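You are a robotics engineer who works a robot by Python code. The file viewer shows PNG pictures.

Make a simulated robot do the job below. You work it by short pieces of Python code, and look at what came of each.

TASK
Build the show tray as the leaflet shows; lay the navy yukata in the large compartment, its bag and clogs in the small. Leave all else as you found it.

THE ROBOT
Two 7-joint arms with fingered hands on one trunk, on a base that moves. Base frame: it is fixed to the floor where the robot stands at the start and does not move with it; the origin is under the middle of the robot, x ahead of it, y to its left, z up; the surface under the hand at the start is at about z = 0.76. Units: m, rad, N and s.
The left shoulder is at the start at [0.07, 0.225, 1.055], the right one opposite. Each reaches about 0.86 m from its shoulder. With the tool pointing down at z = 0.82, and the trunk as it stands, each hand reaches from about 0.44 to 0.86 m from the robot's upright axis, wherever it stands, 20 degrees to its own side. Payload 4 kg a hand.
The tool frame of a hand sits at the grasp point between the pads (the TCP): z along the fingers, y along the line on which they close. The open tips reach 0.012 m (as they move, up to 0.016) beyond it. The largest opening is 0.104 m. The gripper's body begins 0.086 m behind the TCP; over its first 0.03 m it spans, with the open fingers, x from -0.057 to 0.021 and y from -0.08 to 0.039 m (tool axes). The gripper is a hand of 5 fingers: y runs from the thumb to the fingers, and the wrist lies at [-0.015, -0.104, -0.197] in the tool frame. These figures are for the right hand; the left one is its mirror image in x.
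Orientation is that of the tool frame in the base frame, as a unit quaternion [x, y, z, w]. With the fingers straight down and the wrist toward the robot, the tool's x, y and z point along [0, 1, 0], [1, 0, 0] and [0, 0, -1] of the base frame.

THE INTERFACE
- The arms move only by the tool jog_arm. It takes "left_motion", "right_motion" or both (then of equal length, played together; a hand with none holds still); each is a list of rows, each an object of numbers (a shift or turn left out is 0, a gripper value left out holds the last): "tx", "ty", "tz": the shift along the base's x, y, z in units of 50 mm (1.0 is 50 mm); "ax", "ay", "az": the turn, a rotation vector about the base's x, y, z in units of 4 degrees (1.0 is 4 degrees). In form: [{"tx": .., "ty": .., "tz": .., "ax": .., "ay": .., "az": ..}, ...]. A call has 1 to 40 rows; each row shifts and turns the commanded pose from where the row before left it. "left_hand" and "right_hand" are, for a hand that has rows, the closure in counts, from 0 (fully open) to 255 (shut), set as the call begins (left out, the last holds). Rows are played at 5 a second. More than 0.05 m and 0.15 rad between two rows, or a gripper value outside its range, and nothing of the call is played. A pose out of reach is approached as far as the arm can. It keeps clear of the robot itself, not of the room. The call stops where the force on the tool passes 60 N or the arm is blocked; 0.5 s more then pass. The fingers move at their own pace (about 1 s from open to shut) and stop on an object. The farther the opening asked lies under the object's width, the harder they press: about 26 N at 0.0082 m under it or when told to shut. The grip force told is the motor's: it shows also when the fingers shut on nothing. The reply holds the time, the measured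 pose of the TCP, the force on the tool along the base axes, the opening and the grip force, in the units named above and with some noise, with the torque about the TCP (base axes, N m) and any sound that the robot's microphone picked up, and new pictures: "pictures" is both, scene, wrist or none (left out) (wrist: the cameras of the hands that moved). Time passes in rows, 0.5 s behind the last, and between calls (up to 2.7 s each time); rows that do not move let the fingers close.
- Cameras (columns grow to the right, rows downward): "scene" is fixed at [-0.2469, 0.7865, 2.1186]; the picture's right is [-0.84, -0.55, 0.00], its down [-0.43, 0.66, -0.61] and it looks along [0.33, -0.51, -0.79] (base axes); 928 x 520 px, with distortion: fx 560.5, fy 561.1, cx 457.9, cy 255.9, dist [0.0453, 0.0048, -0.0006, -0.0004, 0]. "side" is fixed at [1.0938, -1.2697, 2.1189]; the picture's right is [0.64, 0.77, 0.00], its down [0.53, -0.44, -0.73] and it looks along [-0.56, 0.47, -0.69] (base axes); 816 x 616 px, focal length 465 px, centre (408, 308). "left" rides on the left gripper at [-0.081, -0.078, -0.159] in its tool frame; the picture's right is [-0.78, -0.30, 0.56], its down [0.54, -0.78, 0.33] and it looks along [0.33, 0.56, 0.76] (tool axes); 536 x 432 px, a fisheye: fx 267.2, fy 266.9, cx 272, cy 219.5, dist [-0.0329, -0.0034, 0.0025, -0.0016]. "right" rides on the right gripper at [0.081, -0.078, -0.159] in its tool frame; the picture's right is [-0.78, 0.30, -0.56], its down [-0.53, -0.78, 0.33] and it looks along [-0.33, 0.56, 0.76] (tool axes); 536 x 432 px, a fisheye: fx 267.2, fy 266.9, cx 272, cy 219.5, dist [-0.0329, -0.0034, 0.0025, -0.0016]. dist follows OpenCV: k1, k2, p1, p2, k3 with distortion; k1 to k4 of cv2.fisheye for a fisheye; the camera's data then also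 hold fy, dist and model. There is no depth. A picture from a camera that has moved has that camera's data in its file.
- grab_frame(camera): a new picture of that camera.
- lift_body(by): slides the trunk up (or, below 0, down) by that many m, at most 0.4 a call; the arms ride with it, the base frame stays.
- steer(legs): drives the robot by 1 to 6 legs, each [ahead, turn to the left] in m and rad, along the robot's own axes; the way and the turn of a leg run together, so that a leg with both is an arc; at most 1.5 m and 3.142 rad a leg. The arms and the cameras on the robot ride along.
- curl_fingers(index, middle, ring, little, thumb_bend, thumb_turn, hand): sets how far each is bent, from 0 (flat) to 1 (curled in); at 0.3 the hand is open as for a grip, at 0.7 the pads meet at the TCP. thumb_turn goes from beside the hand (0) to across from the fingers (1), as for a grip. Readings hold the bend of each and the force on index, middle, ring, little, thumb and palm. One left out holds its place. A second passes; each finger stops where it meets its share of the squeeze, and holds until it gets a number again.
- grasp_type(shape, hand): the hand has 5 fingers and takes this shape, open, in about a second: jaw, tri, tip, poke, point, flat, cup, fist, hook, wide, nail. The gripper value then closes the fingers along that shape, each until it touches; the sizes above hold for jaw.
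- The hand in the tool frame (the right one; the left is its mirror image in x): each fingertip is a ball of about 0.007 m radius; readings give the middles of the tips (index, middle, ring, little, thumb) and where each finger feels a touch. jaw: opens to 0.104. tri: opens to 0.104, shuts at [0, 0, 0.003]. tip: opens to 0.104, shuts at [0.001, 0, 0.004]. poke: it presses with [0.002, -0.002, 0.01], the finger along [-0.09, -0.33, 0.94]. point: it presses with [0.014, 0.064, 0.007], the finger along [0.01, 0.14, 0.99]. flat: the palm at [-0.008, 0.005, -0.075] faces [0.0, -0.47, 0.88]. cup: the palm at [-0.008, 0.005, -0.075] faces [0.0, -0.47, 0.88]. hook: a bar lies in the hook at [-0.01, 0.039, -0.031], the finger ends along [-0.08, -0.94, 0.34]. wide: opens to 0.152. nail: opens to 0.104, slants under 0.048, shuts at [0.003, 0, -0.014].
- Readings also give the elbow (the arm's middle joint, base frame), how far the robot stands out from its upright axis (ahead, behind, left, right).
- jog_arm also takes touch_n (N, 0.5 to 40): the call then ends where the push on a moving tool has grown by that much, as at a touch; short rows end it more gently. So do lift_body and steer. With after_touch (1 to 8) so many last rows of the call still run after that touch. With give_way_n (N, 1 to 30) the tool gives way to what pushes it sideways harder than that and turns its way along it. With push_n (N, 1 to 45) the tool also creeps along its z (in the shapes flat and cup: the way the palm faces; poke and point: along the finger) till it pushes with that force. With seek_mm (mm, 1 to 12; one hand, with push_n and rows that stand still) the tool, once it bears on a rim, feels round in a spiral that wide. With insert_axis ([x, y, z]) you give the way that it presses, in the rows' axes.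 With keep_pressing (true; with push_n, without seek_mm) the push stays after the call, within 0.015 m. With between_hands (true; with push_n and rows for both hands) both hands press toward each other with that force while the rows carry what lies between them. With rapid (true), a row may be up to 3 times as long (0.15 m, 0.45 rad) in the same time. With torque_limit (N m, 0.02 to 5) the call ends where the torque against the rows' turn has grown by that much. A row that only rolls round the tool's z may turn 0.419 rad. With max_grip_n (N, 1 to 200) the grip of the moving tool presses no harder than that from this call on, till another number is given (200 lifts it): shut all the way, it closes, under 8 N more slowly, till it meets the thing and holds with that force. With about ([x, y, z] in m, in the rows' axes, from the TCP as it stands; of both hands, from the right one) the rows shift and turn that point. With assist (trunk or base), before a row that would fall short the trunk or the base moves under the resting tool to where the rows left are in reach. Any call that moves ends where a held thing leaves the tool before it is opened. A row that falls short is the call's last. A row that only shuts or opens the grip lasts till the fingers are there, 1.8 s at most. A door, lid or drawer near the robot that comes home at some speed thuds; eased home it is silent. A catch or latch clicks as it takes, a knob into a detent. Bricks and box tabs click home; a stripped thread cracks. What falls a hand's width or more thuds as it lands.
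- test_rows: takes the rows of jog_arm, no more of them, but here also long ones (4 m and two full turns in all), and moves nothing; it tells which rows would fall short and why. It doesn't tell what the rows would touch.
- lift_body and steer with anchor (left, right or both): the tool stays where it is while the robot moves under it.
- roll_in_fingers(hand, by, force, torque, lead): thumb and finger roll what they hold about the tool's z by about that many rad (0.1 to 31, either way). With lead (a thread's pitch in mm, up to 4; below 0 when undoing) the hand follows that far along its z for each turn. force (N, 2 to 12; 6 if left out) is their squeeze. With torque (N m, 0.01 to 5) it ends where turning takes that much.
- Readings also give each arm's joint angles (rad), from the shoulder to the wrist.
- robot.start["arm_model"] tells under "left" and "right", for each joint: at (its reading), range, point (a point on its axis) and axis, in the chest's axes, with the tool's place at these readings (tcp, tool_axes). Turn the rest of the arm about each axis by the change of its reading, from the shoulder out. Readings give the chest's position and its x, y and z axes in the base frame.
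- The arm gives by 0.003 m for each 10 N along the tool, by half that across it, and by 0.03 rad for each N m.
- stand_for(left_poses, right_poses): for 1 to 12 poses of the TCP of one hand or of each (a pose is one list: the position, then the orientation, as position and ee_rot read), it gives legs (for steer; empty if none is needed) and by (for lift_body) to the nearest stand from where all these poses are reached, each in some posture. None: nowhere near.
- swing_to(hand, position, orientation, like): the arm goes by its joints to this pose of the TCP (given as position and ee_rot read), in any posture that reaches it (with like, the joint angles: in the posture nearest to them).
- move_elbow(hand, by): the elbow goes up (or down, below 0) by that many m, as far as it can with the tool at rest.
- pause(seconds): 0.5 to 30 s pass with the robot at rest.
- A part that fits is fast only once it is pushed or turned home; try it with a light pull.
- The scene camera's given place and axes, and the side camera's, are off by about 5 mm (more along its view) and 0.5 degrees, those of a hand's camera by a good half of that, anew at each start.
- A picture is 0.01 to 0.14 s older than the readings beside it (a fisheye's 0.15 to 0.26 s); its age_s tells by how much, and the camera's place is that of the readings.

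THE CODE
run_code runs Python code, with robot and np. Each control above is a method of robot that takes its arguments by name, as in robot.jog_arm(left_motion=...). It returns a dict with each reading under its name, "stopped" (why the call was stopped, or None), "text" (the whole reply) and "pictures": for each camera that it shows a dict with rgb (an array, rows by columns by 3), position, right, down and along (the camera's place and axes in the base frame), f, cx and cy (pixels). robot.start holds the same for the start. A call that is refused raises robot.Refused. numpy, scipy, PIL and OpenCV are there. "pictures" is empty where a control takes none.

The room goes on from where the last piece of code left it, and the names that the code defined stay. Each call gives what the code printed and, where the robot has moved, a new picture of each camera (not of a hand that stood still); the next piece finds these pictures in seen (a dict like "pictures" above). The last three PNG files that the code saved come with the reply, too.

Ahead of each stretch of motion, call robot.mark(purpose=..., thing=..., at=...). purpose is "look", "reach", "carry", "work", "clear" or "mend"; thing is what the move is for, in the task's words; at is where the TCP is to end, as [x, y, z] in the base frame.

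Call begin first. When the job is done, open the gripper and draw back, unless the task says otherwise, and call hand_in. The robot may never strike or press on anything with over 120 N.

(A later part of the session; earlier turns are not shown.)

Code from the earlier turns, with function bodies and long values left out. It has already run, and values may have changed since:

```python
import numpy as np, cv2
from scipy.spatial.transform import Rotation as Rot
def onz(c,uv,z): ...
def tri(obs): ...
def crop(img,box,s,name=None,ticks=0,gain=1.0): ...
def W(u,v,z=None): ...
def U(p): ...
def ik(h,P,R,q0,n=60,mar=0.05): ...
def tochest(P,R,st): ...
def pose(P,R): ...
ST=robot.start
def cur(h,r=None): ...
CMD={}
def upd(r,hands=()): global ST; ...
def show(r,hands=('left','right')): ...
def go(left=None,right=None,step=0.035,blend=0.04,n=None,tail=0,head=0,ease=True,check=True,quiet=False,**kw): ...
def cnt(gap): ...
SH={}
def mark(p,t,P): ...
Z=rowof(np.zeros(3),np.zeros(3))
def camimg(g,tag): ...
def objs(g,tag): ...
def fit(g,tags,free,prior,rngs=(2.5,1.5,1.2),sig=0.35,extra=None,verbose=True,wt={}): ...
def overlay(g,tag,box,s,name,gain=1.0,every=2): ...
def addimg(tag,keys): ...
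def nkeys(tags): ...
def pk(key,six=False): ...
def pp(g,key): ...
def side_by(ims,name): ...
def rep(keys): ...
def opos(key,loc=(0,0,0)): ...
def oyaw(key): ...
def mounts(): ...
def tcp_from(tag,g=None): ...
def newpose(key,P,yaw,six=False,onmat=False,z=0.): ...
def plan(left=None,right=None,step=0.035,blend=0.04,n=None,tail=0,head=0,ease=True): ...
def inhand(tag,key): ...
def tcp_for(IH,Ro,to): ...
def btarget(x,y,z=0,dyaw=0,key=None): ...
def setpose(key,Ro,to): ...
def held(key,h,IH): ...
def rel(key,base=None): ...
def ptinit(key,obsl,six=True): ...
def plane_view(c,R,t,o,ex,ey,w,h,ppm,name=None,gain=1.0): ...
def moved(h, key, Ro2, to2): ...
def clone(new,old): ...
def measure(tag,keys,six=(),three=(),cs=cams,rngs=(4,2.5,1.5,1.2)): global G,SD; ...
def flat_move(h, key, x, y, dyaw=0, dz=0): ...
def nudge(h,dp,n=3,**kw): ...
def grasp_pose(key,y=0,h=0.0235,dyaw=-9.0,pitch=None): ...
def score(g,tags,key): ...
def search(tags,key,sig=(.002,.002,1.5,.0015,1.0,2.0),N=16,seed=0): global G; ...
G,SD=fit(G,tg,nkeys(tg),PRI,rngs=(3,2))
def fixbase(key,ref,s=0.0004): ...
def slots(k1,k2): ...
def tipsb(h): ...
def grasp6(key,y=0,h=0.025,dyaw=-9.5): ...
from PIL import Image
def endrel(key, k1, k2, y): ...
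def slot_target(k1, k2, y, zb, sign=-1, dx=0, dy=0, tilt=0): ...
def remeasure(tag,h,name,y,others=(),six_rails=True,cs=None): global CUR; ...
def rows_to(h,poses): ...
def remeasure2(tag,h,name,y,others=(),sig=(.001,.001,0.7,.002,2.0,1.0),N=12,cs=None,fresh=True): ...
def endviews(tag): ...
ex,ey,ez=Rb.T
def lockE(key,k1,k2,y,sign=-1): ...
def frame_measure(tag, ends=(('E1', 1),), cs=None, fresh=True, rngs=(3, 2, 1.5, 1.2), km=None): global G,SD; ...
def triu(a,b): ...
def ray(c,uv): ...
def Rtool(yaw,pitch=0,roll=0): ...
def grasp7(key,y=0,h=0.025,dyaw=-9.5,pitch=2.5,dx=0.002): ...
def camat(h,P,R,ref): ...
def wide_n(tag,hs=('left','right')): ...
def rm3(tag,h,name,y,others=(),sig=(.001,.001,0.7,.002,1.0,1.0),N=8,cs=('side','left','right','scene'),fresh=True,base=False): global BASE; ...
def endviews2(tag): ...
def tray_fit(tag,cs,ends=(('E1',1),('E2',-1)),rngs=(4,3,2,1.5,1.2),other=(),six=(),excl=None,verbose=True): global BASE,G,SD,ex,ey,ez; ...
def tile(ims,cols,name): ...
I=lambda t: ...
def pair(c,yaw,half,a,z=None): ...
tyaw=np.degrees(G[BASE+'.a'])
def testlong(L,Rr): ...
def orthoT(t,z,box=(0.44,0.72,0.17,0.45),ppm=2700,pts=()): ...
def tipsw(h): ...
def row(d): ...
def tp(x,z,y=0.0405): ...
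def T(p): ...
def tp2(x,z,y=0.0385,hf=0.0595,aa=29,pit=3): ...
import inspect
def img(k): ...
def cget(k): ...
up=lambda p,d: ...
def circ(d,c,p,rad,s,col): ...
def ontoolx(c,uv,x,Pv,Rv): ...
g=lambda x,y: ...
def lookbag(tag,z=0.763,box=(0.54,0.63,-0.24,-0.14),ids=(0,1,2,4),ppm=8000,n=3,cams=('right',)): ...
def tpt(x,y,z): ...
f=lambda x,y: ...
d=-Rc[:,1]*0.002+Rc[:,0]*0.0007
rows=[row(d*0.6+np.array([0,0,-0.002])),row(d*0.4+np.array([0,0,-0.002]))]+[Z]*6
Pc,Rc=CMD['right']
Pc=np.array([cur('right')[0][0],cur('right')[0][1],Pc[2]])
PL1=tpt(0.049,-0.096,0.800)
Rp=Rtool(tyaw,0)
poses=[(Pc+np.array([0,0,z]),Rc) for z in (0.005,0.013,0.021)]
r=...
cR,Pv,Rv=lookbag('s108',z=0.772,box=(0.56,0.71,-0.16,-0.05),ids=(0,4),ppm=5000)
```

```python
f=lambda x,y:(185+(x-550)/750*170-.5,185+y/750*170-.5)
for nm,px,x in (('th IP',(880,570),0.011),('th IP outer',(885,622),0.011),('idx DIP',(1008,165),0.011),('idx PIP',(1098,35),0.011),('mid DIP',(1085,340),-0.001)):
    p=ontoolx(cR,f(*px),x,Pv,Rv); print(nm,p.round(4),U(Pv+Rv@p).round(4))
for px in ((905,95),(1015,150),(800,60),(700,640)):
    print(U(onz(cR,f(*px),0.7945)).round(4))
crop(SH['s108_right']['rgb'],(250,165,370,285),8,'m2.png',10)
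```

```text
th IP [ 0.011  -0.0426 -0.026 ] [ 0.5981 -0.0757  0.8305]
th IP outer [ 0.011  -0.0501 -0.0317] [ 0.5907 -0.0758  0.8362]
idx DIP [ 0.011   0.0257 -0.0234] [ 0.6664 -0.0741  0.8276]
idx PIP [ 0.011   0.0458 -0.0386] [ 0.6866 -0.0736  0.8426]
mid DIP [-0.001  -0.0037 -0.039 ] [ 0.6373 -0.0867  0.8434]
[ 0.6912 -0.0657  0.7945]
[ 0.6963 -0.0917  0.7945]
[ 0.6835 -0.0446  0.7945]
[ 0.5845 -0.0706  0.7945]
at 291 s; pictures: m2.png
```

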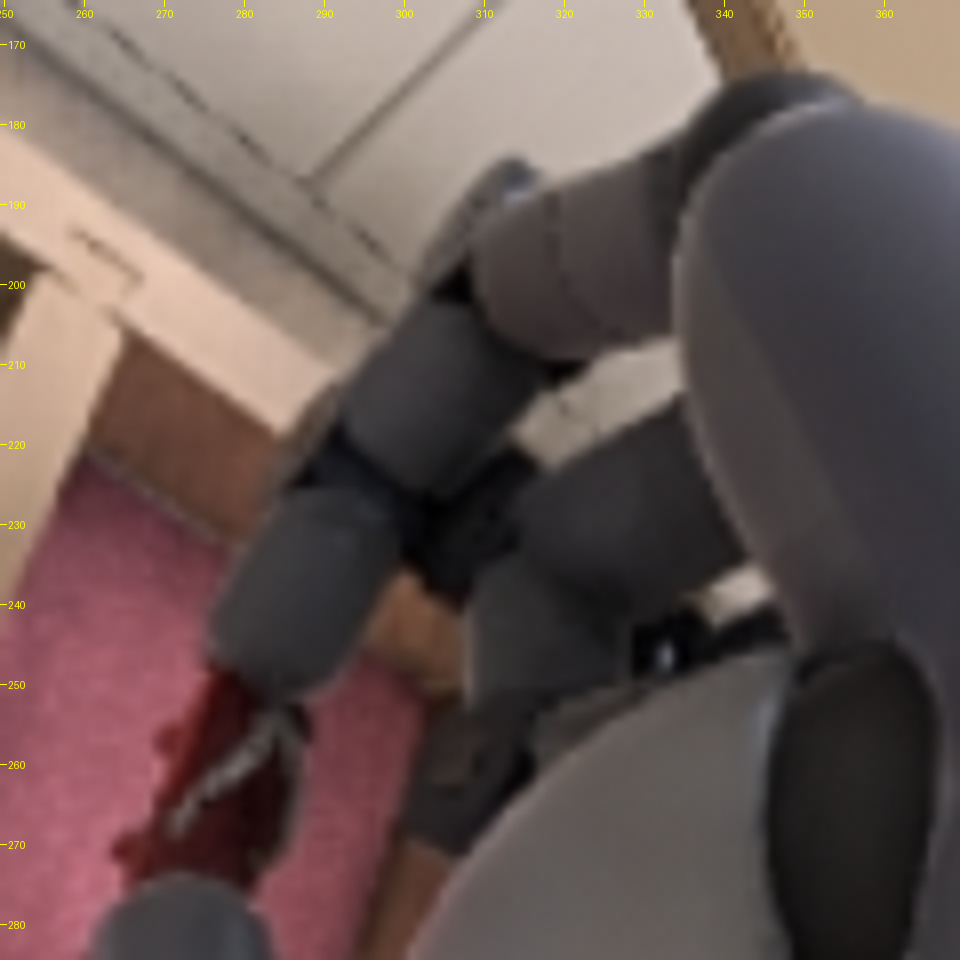

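```python
Pc,Rc=CMD['right']; P1=Pc-ex*0.003
poses=[(np.array([P1[0],P1[1],z]),Rc) for z in (0.794,0.786,0.778,0.772,0.768,0.765,0.763,0.761,0.759)]
r=robot.jog_arm(right_motion=rows_to('right',poses),touch_n=1.8); upd(r); print(r['stopped'])
CMD['right']=(np.array([P1[0],P1[1],cur('right')[0][2]-0.002]),Rc); show(r,['right']); print(r['right_fingertips'])
cR,Pv,Rv=lookbag('s109',z=0.778,box=(0.54,0.71,-0.16,-0.05),ids=(0,4),ppm=4500)
```

```text
stopped in row 9 (right hand): the force on the tool changed by as much as was asked; the commanded pose now lies on the row's line, as far along as the tool got
STOPPED: stopped in row 9 (right hand): the force on the tool changed by as much as was asked; the commanded pose now lies on the row's line, as far along as the tool got
  > right joints allow a turn about the tool's z of: [2.269, -3.491]
  > stopped in row 9 (right hand): the force on the tool changed by as much as was asked; the commanded pose now lies on the row's line, as far along as the tool got
right uvz [ 0.6366 -0.089   0.7644] yaw 11.69 err mm [-0.3 -1.   2. ] rot [-0.3   0.35  0.4 ] F [-0.3 -0.6 -0.3] M [ 0.02 -0.04  0.  ] gap 0.019 grip 5.5 [5.7, 0.0, 0.0, 0.1, 12.4, 0.1] elbow [ 0.4  -0.38  1.02]
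t 293.1 base [0.0459, 0.0006, 0.404] chest z 1.1735
[[0.0029, 0.0156, -0.0135], [-0.0086, -0.0031, -0.0569], [-0.0253, -0.0048, -0.0643], [-0.0365, -0.0061, -0.0693], [0.0031, -0.0184, -0.0148]]
tcp vis [ 0.6368 -0.0863  0.7662] cmd [ 0.637  -0.088   0.7624]
[[ 0.6524 -0.083   0.7797]
 [ 0.6341 -0.0948  0.8232]
 [ 0.6329 -0.1115  0.8307]
 [ 0.6318 -0.1227  0.8357]
 [ 0.6184 -0.0836  0.7811]]
at 293 s; pictures: scene, right, side, m1.png
```

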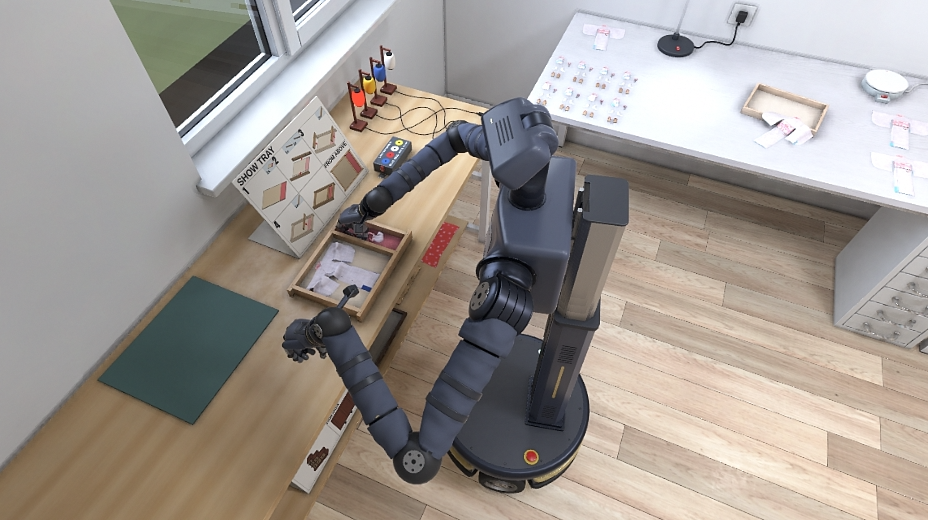

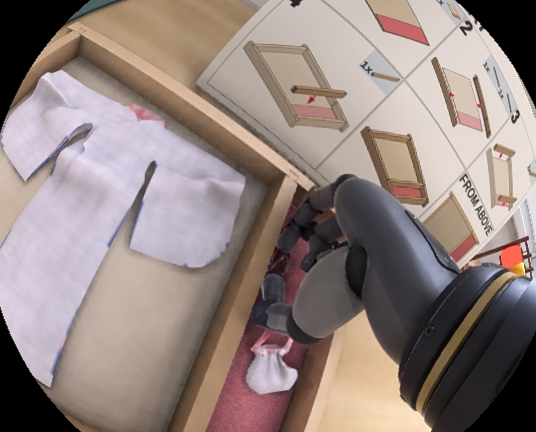

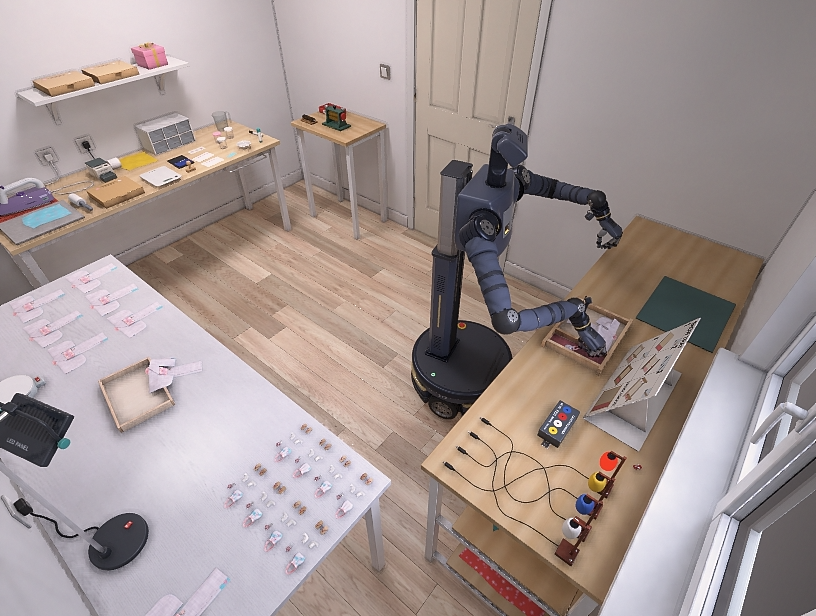

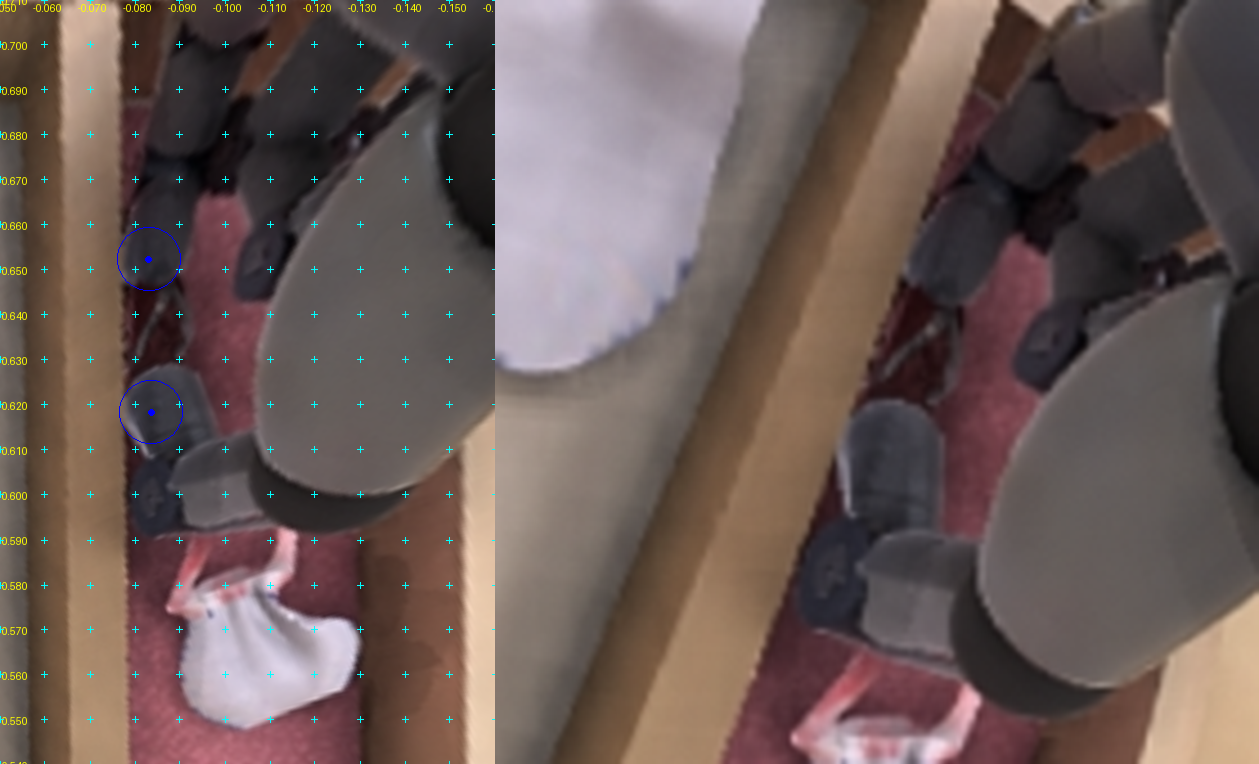

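```python
Pc,Rc=CMD['right']
mark('clear','clog',Pc+np.array([0,0,0.06]))
poses=[(Pc,Rc)]*2+[(Pc+np.array([0,0,z]),Rc) for z in (0.003,0.010,0.022,0.036,0.050,0.058)]
r=robot.jog_arm(right_motion=rows_to('right',poses),right_hand=cnt(0.033)); CMD['right']=poses[-1]; upd(r); print(r['stopped']); show(r,['right'])
if r['stopped']: CMD['right']=(cur('right')[0],Rc)
cR,Pv,Rv=lookbag('s110',z=0.776,box=(0.53,0.71,-0.16,-0.05),ids=(),ppm=4500,cams=('right','scene','side'))
```

```text
None
  > right joints allow a turn about the tool's z of: [2.094, -3.665]
right uvz [ 0.6389 -0.0882  0.8244] yaw 11.69 err mm [ 1.9 -0.2  4. ] rot [-0.22  0.26  0.4 ] F [-0.3 -0.1 -0.2] M [0.02 0.01 0.01] gap 0.0324 grip 0.0 [0.0, 0.0, 0.0, 0.0, 0.0, 0.1] elbow [ 0.41 -0.39  1.04]
t 295.7 base [0.0459, 0.0006, 0.404] chest z 1.1735
tcp vis [ 0.638  -0.0868  0.8249] cmd [ 0.637  -0.088   0.8204]
[[ 0.6616 -0.0839  0.8388]
 [ 0.6352 -0.0956  0.8718]
 [ 0.6315 -0.1118  0.8802]
 [ 0.6305 -0.1219  0.8868]
 [ 0.6135 -0.0856  0.8393]]
at 296 s; pictures: scene, right, side, m1.png
```

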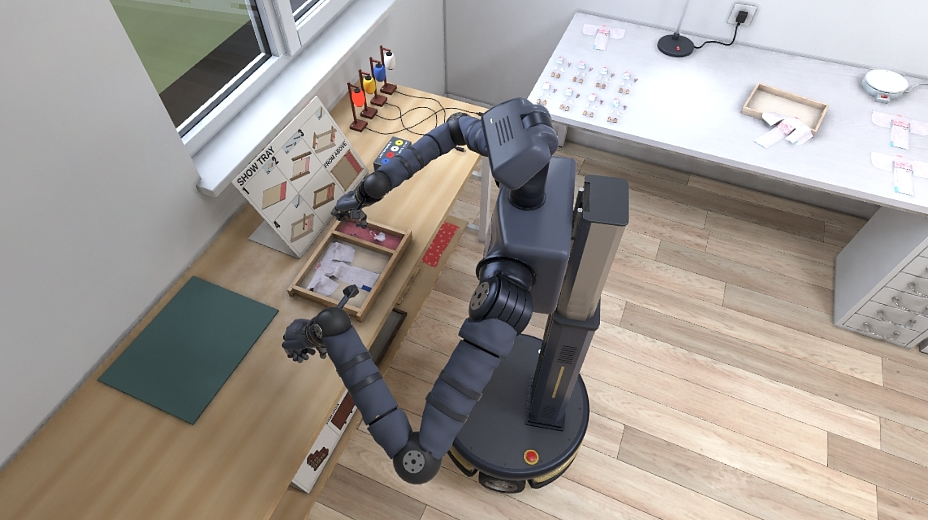

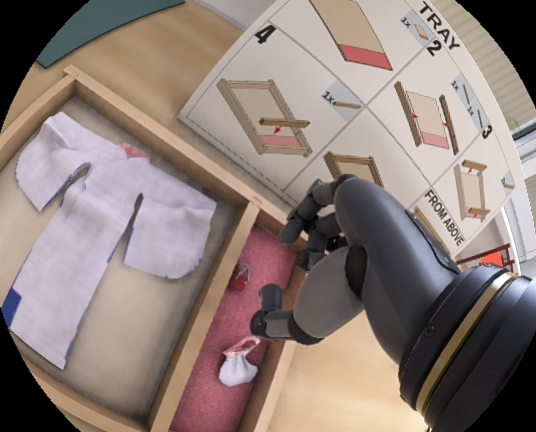

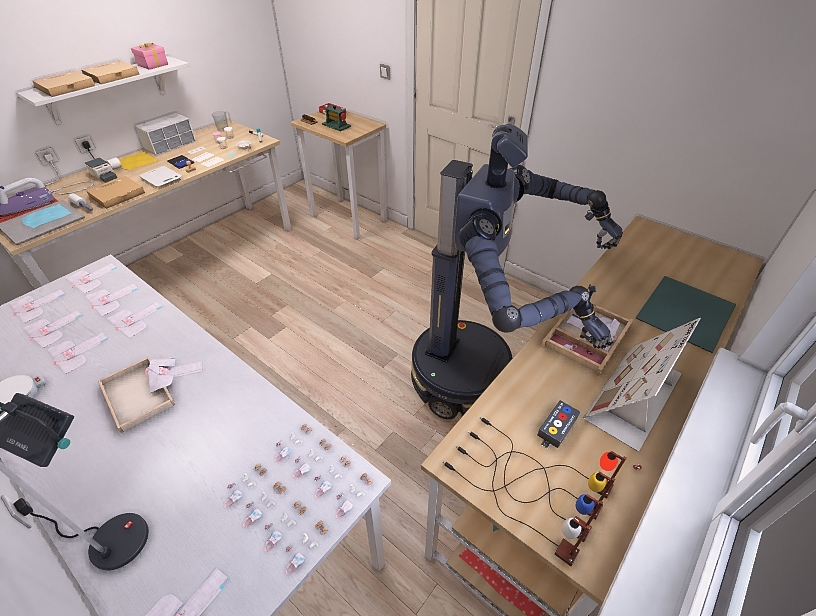

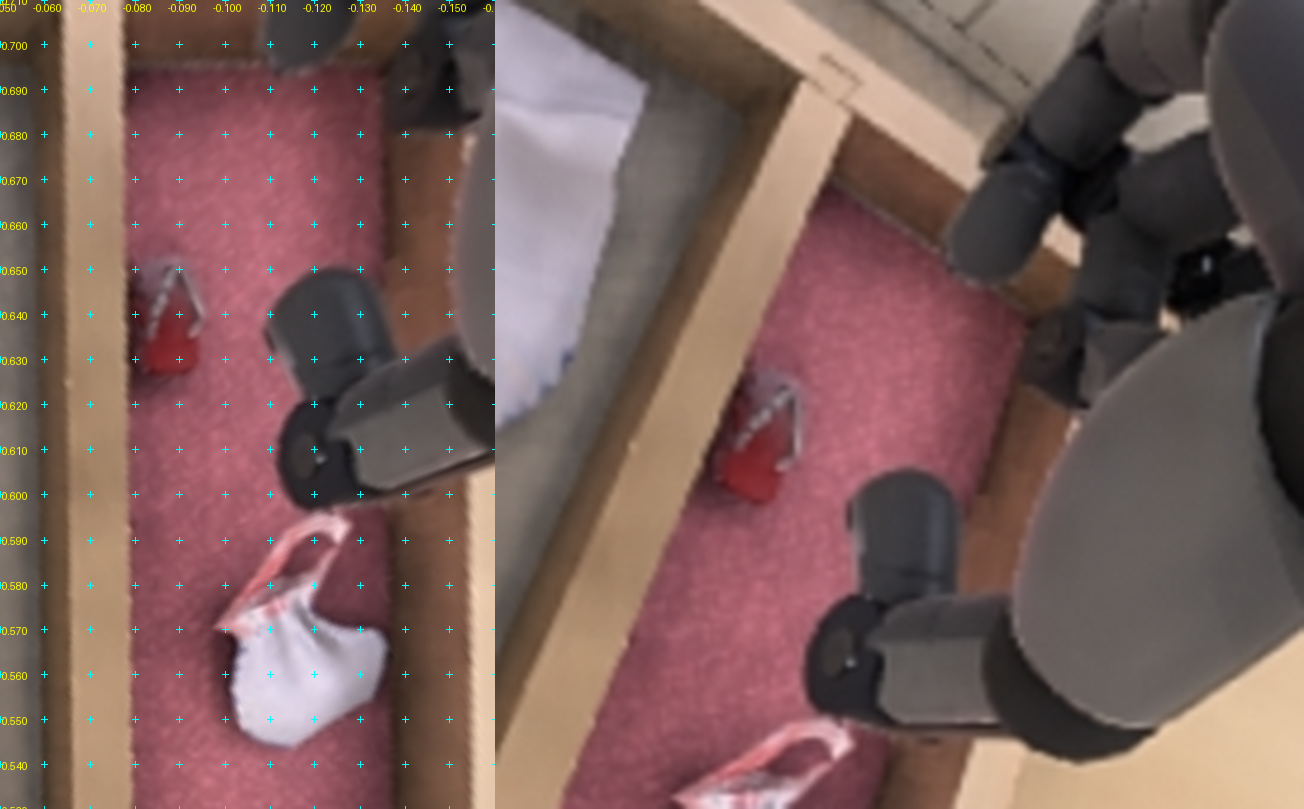

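```python
cS=camimg(G,'s110_side'); cC=camimg(G,'s110_scene')
P={}
for k,(a,b) in {'leaf BR':((584,416),(368,170)),'leaf TR':((654.5,395),(316,95.5)),'post top':((624.5,457.5),(348,82)),'arm end':((611,451.5),(357,87)),'lantern':((608,461),(357.5,97.5)),'post2':((613,479),(359.5,69.5)),'lantern2':((596.5,481.5),(368.5,85)),'box BL':((579.5,412),(373,162.5))}.items():
    p,res=tri([(cS,a),(cC,b)]); P[k]=U(p); print(k,U(p).round(4),np.round(res,1).tolist())
print('foot BR',U(onz(cS,(638,451),0.762)),'foot FR',U(onz(cS,(583,417.5),0.762)),'rib back',U(onz(cS,(645,431),0.762)))
print('lantern base',[U(onz(cC,p,0.771)).round(3) for p in ((349.5,126),(361,129),(367,122),(356,119))])
print('clog2',U(onz(cS,(637,466.7),0.766)))
a=crop(SH['s110_side']['rgb'],(560,300,816,616),4,'m1.png',20)
b=crop(SH['s110_scene']['rgb'],(170,0,470,230),5,'m2.png',20)
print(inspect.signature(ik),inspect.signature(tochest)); 
am=robot.start['arm_model']['right']; print(am)
print(ST['text'])
```

```text
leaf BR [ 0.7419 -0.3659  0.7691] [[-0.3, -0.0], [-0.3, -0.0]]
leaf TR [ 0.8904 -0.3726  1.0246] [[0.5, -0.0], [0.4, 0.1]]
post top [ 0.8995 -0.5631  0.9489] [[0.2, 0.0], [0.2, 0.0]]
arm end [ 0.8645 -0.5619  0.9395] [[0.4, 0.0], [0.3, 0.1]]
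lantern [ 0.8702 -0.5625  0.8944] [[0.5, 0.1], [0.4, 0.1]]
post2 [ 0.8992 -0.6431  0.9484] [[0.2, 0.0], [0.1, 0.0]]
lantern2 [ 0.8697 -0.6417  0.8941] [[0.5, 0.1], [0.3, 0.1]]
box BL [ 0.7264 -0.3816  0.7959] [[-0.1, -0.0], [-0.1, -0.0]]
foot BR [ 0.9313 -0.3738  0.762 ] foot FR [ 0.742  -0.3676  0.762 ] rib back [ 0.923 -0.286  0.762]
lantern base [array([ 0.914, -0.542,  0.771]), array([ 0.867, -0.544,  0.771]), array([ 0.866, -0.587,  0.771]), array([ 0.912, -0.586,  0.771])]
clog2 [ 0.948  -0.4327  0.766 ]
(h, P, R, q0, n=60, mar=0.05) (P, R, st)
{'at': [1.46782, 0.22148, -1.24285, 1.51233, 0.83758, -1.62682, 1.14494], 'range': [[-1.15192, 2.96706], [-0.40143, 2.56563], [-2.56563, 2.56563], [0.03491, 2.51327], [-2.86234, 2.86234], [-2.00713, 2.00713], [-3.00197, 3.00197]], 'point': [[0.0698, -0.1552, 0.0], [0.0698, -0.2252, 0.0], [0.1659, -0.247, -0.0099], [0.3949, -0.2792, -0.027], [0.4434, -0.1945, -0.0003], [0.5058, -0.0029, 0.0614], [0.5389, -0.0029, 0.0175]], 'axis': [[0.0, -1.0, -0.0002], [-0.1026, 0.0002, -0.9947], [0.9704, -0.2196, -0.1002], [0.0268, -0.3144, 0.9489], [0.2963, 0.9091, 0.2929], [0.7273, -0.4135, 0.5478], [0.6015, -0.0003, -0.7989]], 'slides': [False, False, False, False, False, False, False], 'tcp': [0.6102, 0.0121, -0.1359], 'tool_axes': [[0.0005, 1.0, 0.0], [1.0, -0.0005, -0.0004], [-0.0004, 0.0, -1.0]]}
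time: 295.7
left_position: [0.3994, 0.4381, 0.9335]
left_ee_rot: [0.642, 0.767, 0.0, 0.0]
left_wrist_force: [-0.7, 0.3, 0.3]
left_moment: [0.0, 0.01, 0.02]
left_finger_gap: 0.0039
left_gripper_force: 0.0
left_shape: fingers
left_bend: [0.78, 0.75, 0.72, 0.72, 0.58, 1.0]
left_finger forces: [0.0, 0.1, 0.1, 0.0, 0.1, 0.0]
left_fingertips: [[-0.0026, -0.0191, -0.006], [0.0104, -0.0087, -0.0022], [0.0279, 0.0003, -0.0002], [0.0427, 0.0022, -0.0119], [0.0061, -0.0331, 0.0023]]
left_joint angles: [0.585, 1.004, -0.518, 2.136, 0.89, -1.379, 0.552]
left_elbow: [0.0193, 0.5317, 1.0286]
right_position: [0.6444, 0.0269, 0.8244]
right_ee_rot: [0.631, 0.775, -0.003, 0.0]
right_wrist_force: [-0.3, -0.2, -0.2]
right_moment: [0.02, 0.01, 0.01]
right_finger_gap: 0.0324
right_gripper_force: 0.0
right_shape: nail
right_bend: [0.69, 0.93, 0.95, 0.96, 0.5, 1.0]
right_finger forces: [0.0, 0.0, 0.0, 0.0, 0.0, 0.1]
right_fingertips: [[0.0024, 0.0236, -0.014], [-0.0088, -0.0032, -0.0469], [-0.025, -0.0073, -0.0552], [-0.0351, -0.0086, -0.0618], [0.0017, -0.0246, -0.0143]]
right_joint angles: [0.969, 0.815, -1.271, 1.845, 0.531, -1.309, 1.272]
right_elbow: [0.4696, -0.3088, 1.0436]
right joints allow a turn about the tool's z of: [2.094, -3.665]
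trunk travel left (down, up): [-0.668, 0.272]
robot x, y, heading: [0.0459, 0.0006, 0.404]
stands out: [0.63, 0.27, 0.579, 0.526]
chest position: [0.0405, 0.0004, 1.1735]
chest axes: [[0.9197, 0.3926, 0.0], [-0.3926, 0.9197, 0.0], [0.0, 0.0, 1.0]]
at 296 s; pictures: m1.png, m2.png
```

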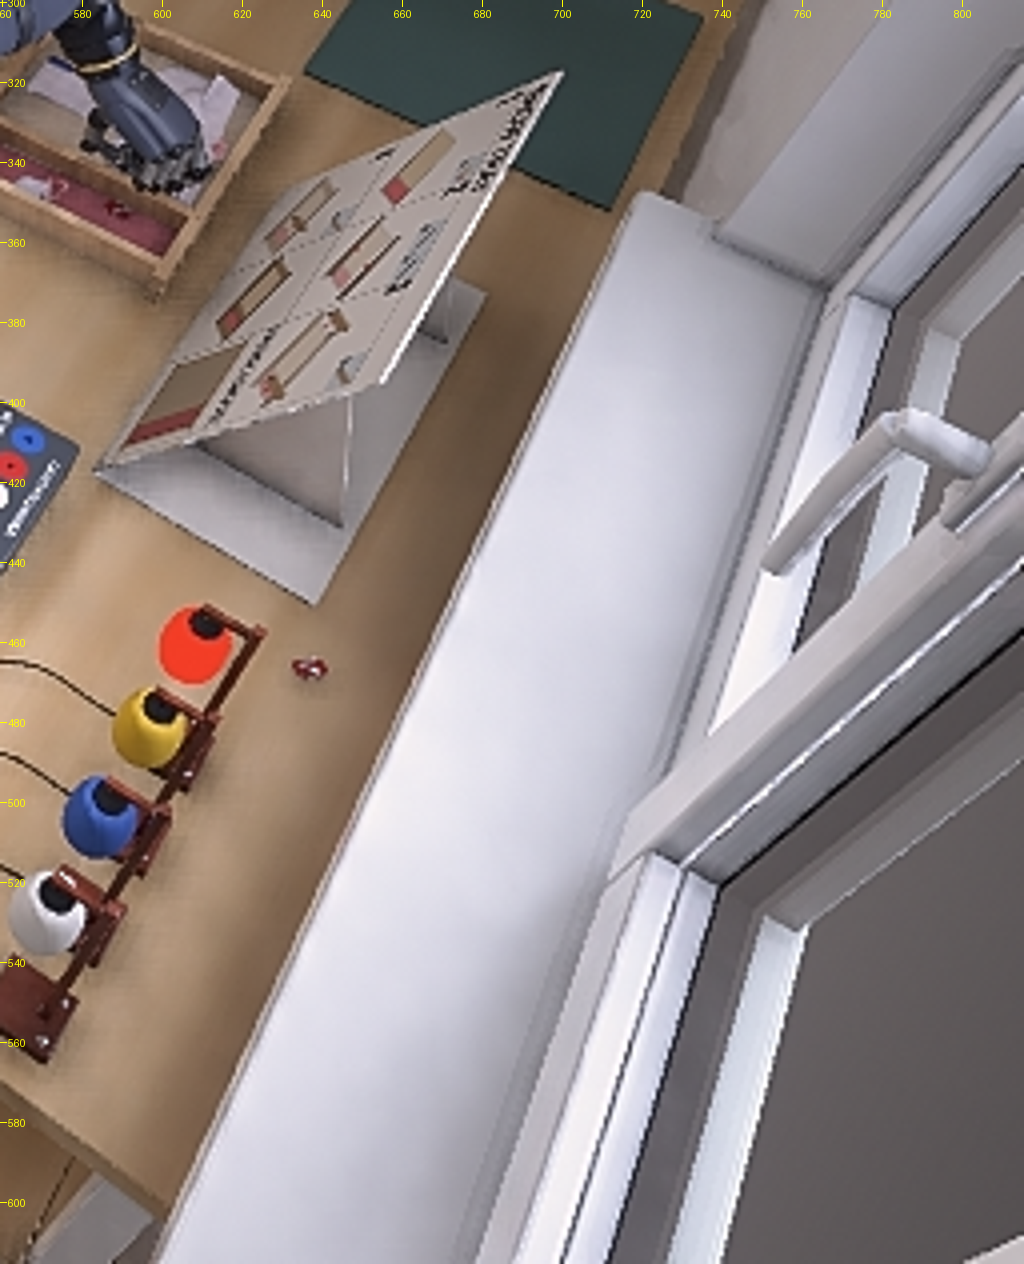

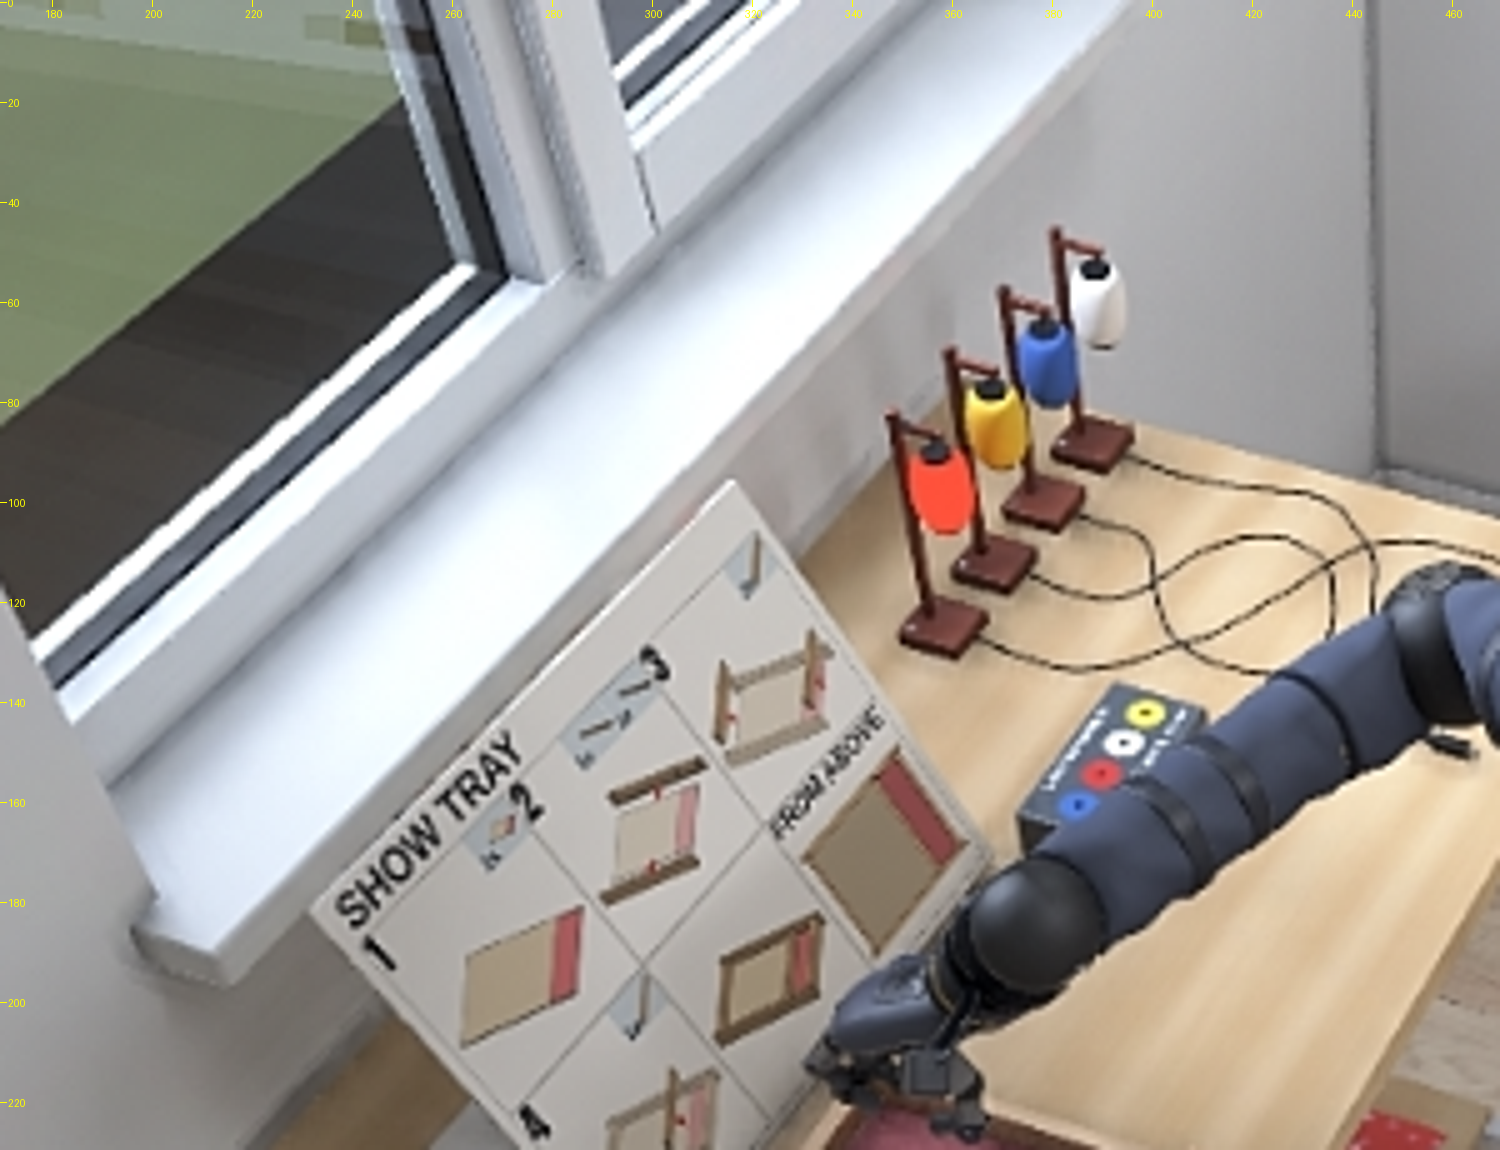

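```python
for t,a,b in (('s75',(603,301),(346,185.5)),('s79',(603,301.5),(353.5,187.5))):
    ia=crop(SH[t+'_side']['rgb'],(565,275,620,330),12,None,5); ib=crop(SH[t+'_scene']['rgb'],(340,155,410,210),12,None,5)
    can=Image.new('RGB',(ia.size[0]+ib.size[0],ia.size[1])); can.paste(ia,(0,0)); can.paste(ib,(ia.size[0],0)); can.save('m_'+t+'.png')
    p,res=tri([(cS,a),(cC,b)]); Pq,Rq=cur('right',SH[t+'_right']['st']); print(t,Rq.T@(p-Pq),np.round(res,1).tolist())
AM=robot.start['arm_model']['right']
def fk2(q):
    Tm=np.eye(4); pts=[]
    for i in range(7):
        p=np.array(AM['point'][i]); ax=np.array(AM['axis'][i]); ax=ax/np.linalg.norm(ax)
        pts.append(Tm[:3,:3]@p+Tm[:3,3]); R=Rot.from_rotvec(ax*(q[i]-AM['at'][i])).as_matrix()
        M=np.eye(4); M[:3,:3]=R; M[:3,3]=p-R@p; Tm=Tm@M
    return Tm[:3,:3]@np.array(AM['tcp'])+Tm[:3,3], Tm[:3,:3]@np.array(AM['tool_axes']).T, np.array(pts)
q=np.array(ST['right_joint angles']); p,R,pts=fk2(q); Rch=np.array(ST['chest axes']).T; pc=np.array(ST['chest position'])
print(Rch@p+pc,ST['right_position'],Rch@pts[3]+pc,ST['right_elbow'])
C2=W(0.948,-0.4327,0.7535); R2=Rtool(10.25+32)
PL2=tpt(0.046,-0.113,0.763)
print(robot.stand_for(right_poses=[pose(C2,R2),pose(C2+np.array([0,0,0.04]),R2),pose(PL2,Rtool(tyaw)),pose(PL2+np.array([0,0,0.05]),Rtool(tyaw))])['text'][:600])
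for t in ('s100','s106','s109','s97','s75'): print(t,SH[t+'_right']['st']['right_joint angles'])
```

```text
s75 [ 0.0918 -0.0894 -0.1675] [[-0.2, 0.0], [-0.2, -0.0]]
s79 [ 0.0934 -0.0797 -0.1696] [[-3.4, 0.0], [-4.0, -0.8]]
[0.6431 0.0263 0.8244] [0.6444, 0.0269, 0.8244] [ 0.4676 -0.309   1.0424] [0.4696, -0.3088, 1.0436]
legs: [[0.0, -1.107], [0.3354, 0.0], [0.0, 1.107]]
by: -0.1
s100 [0.887, 1.309, -1.391, 1.808, 0.787, -0.55, 0.728]
s106 [0.843, 1.26, -1.396, 1.74, 0.789, -0.538, 0.709]
s109 [0.899, 0.777, -1.33, 1.744, 0.438, -1.197, 1.319]
s97 [0.864, 0.977, -1.41, 2.1, 0.316, -1.203, 1.386]
s75 [0.946, 0.859, -1.206, 1.96, 0.637, -2.011, 2.169]
at 296 s; pictures: scene, side, m_s75.png, m_s79.png
```

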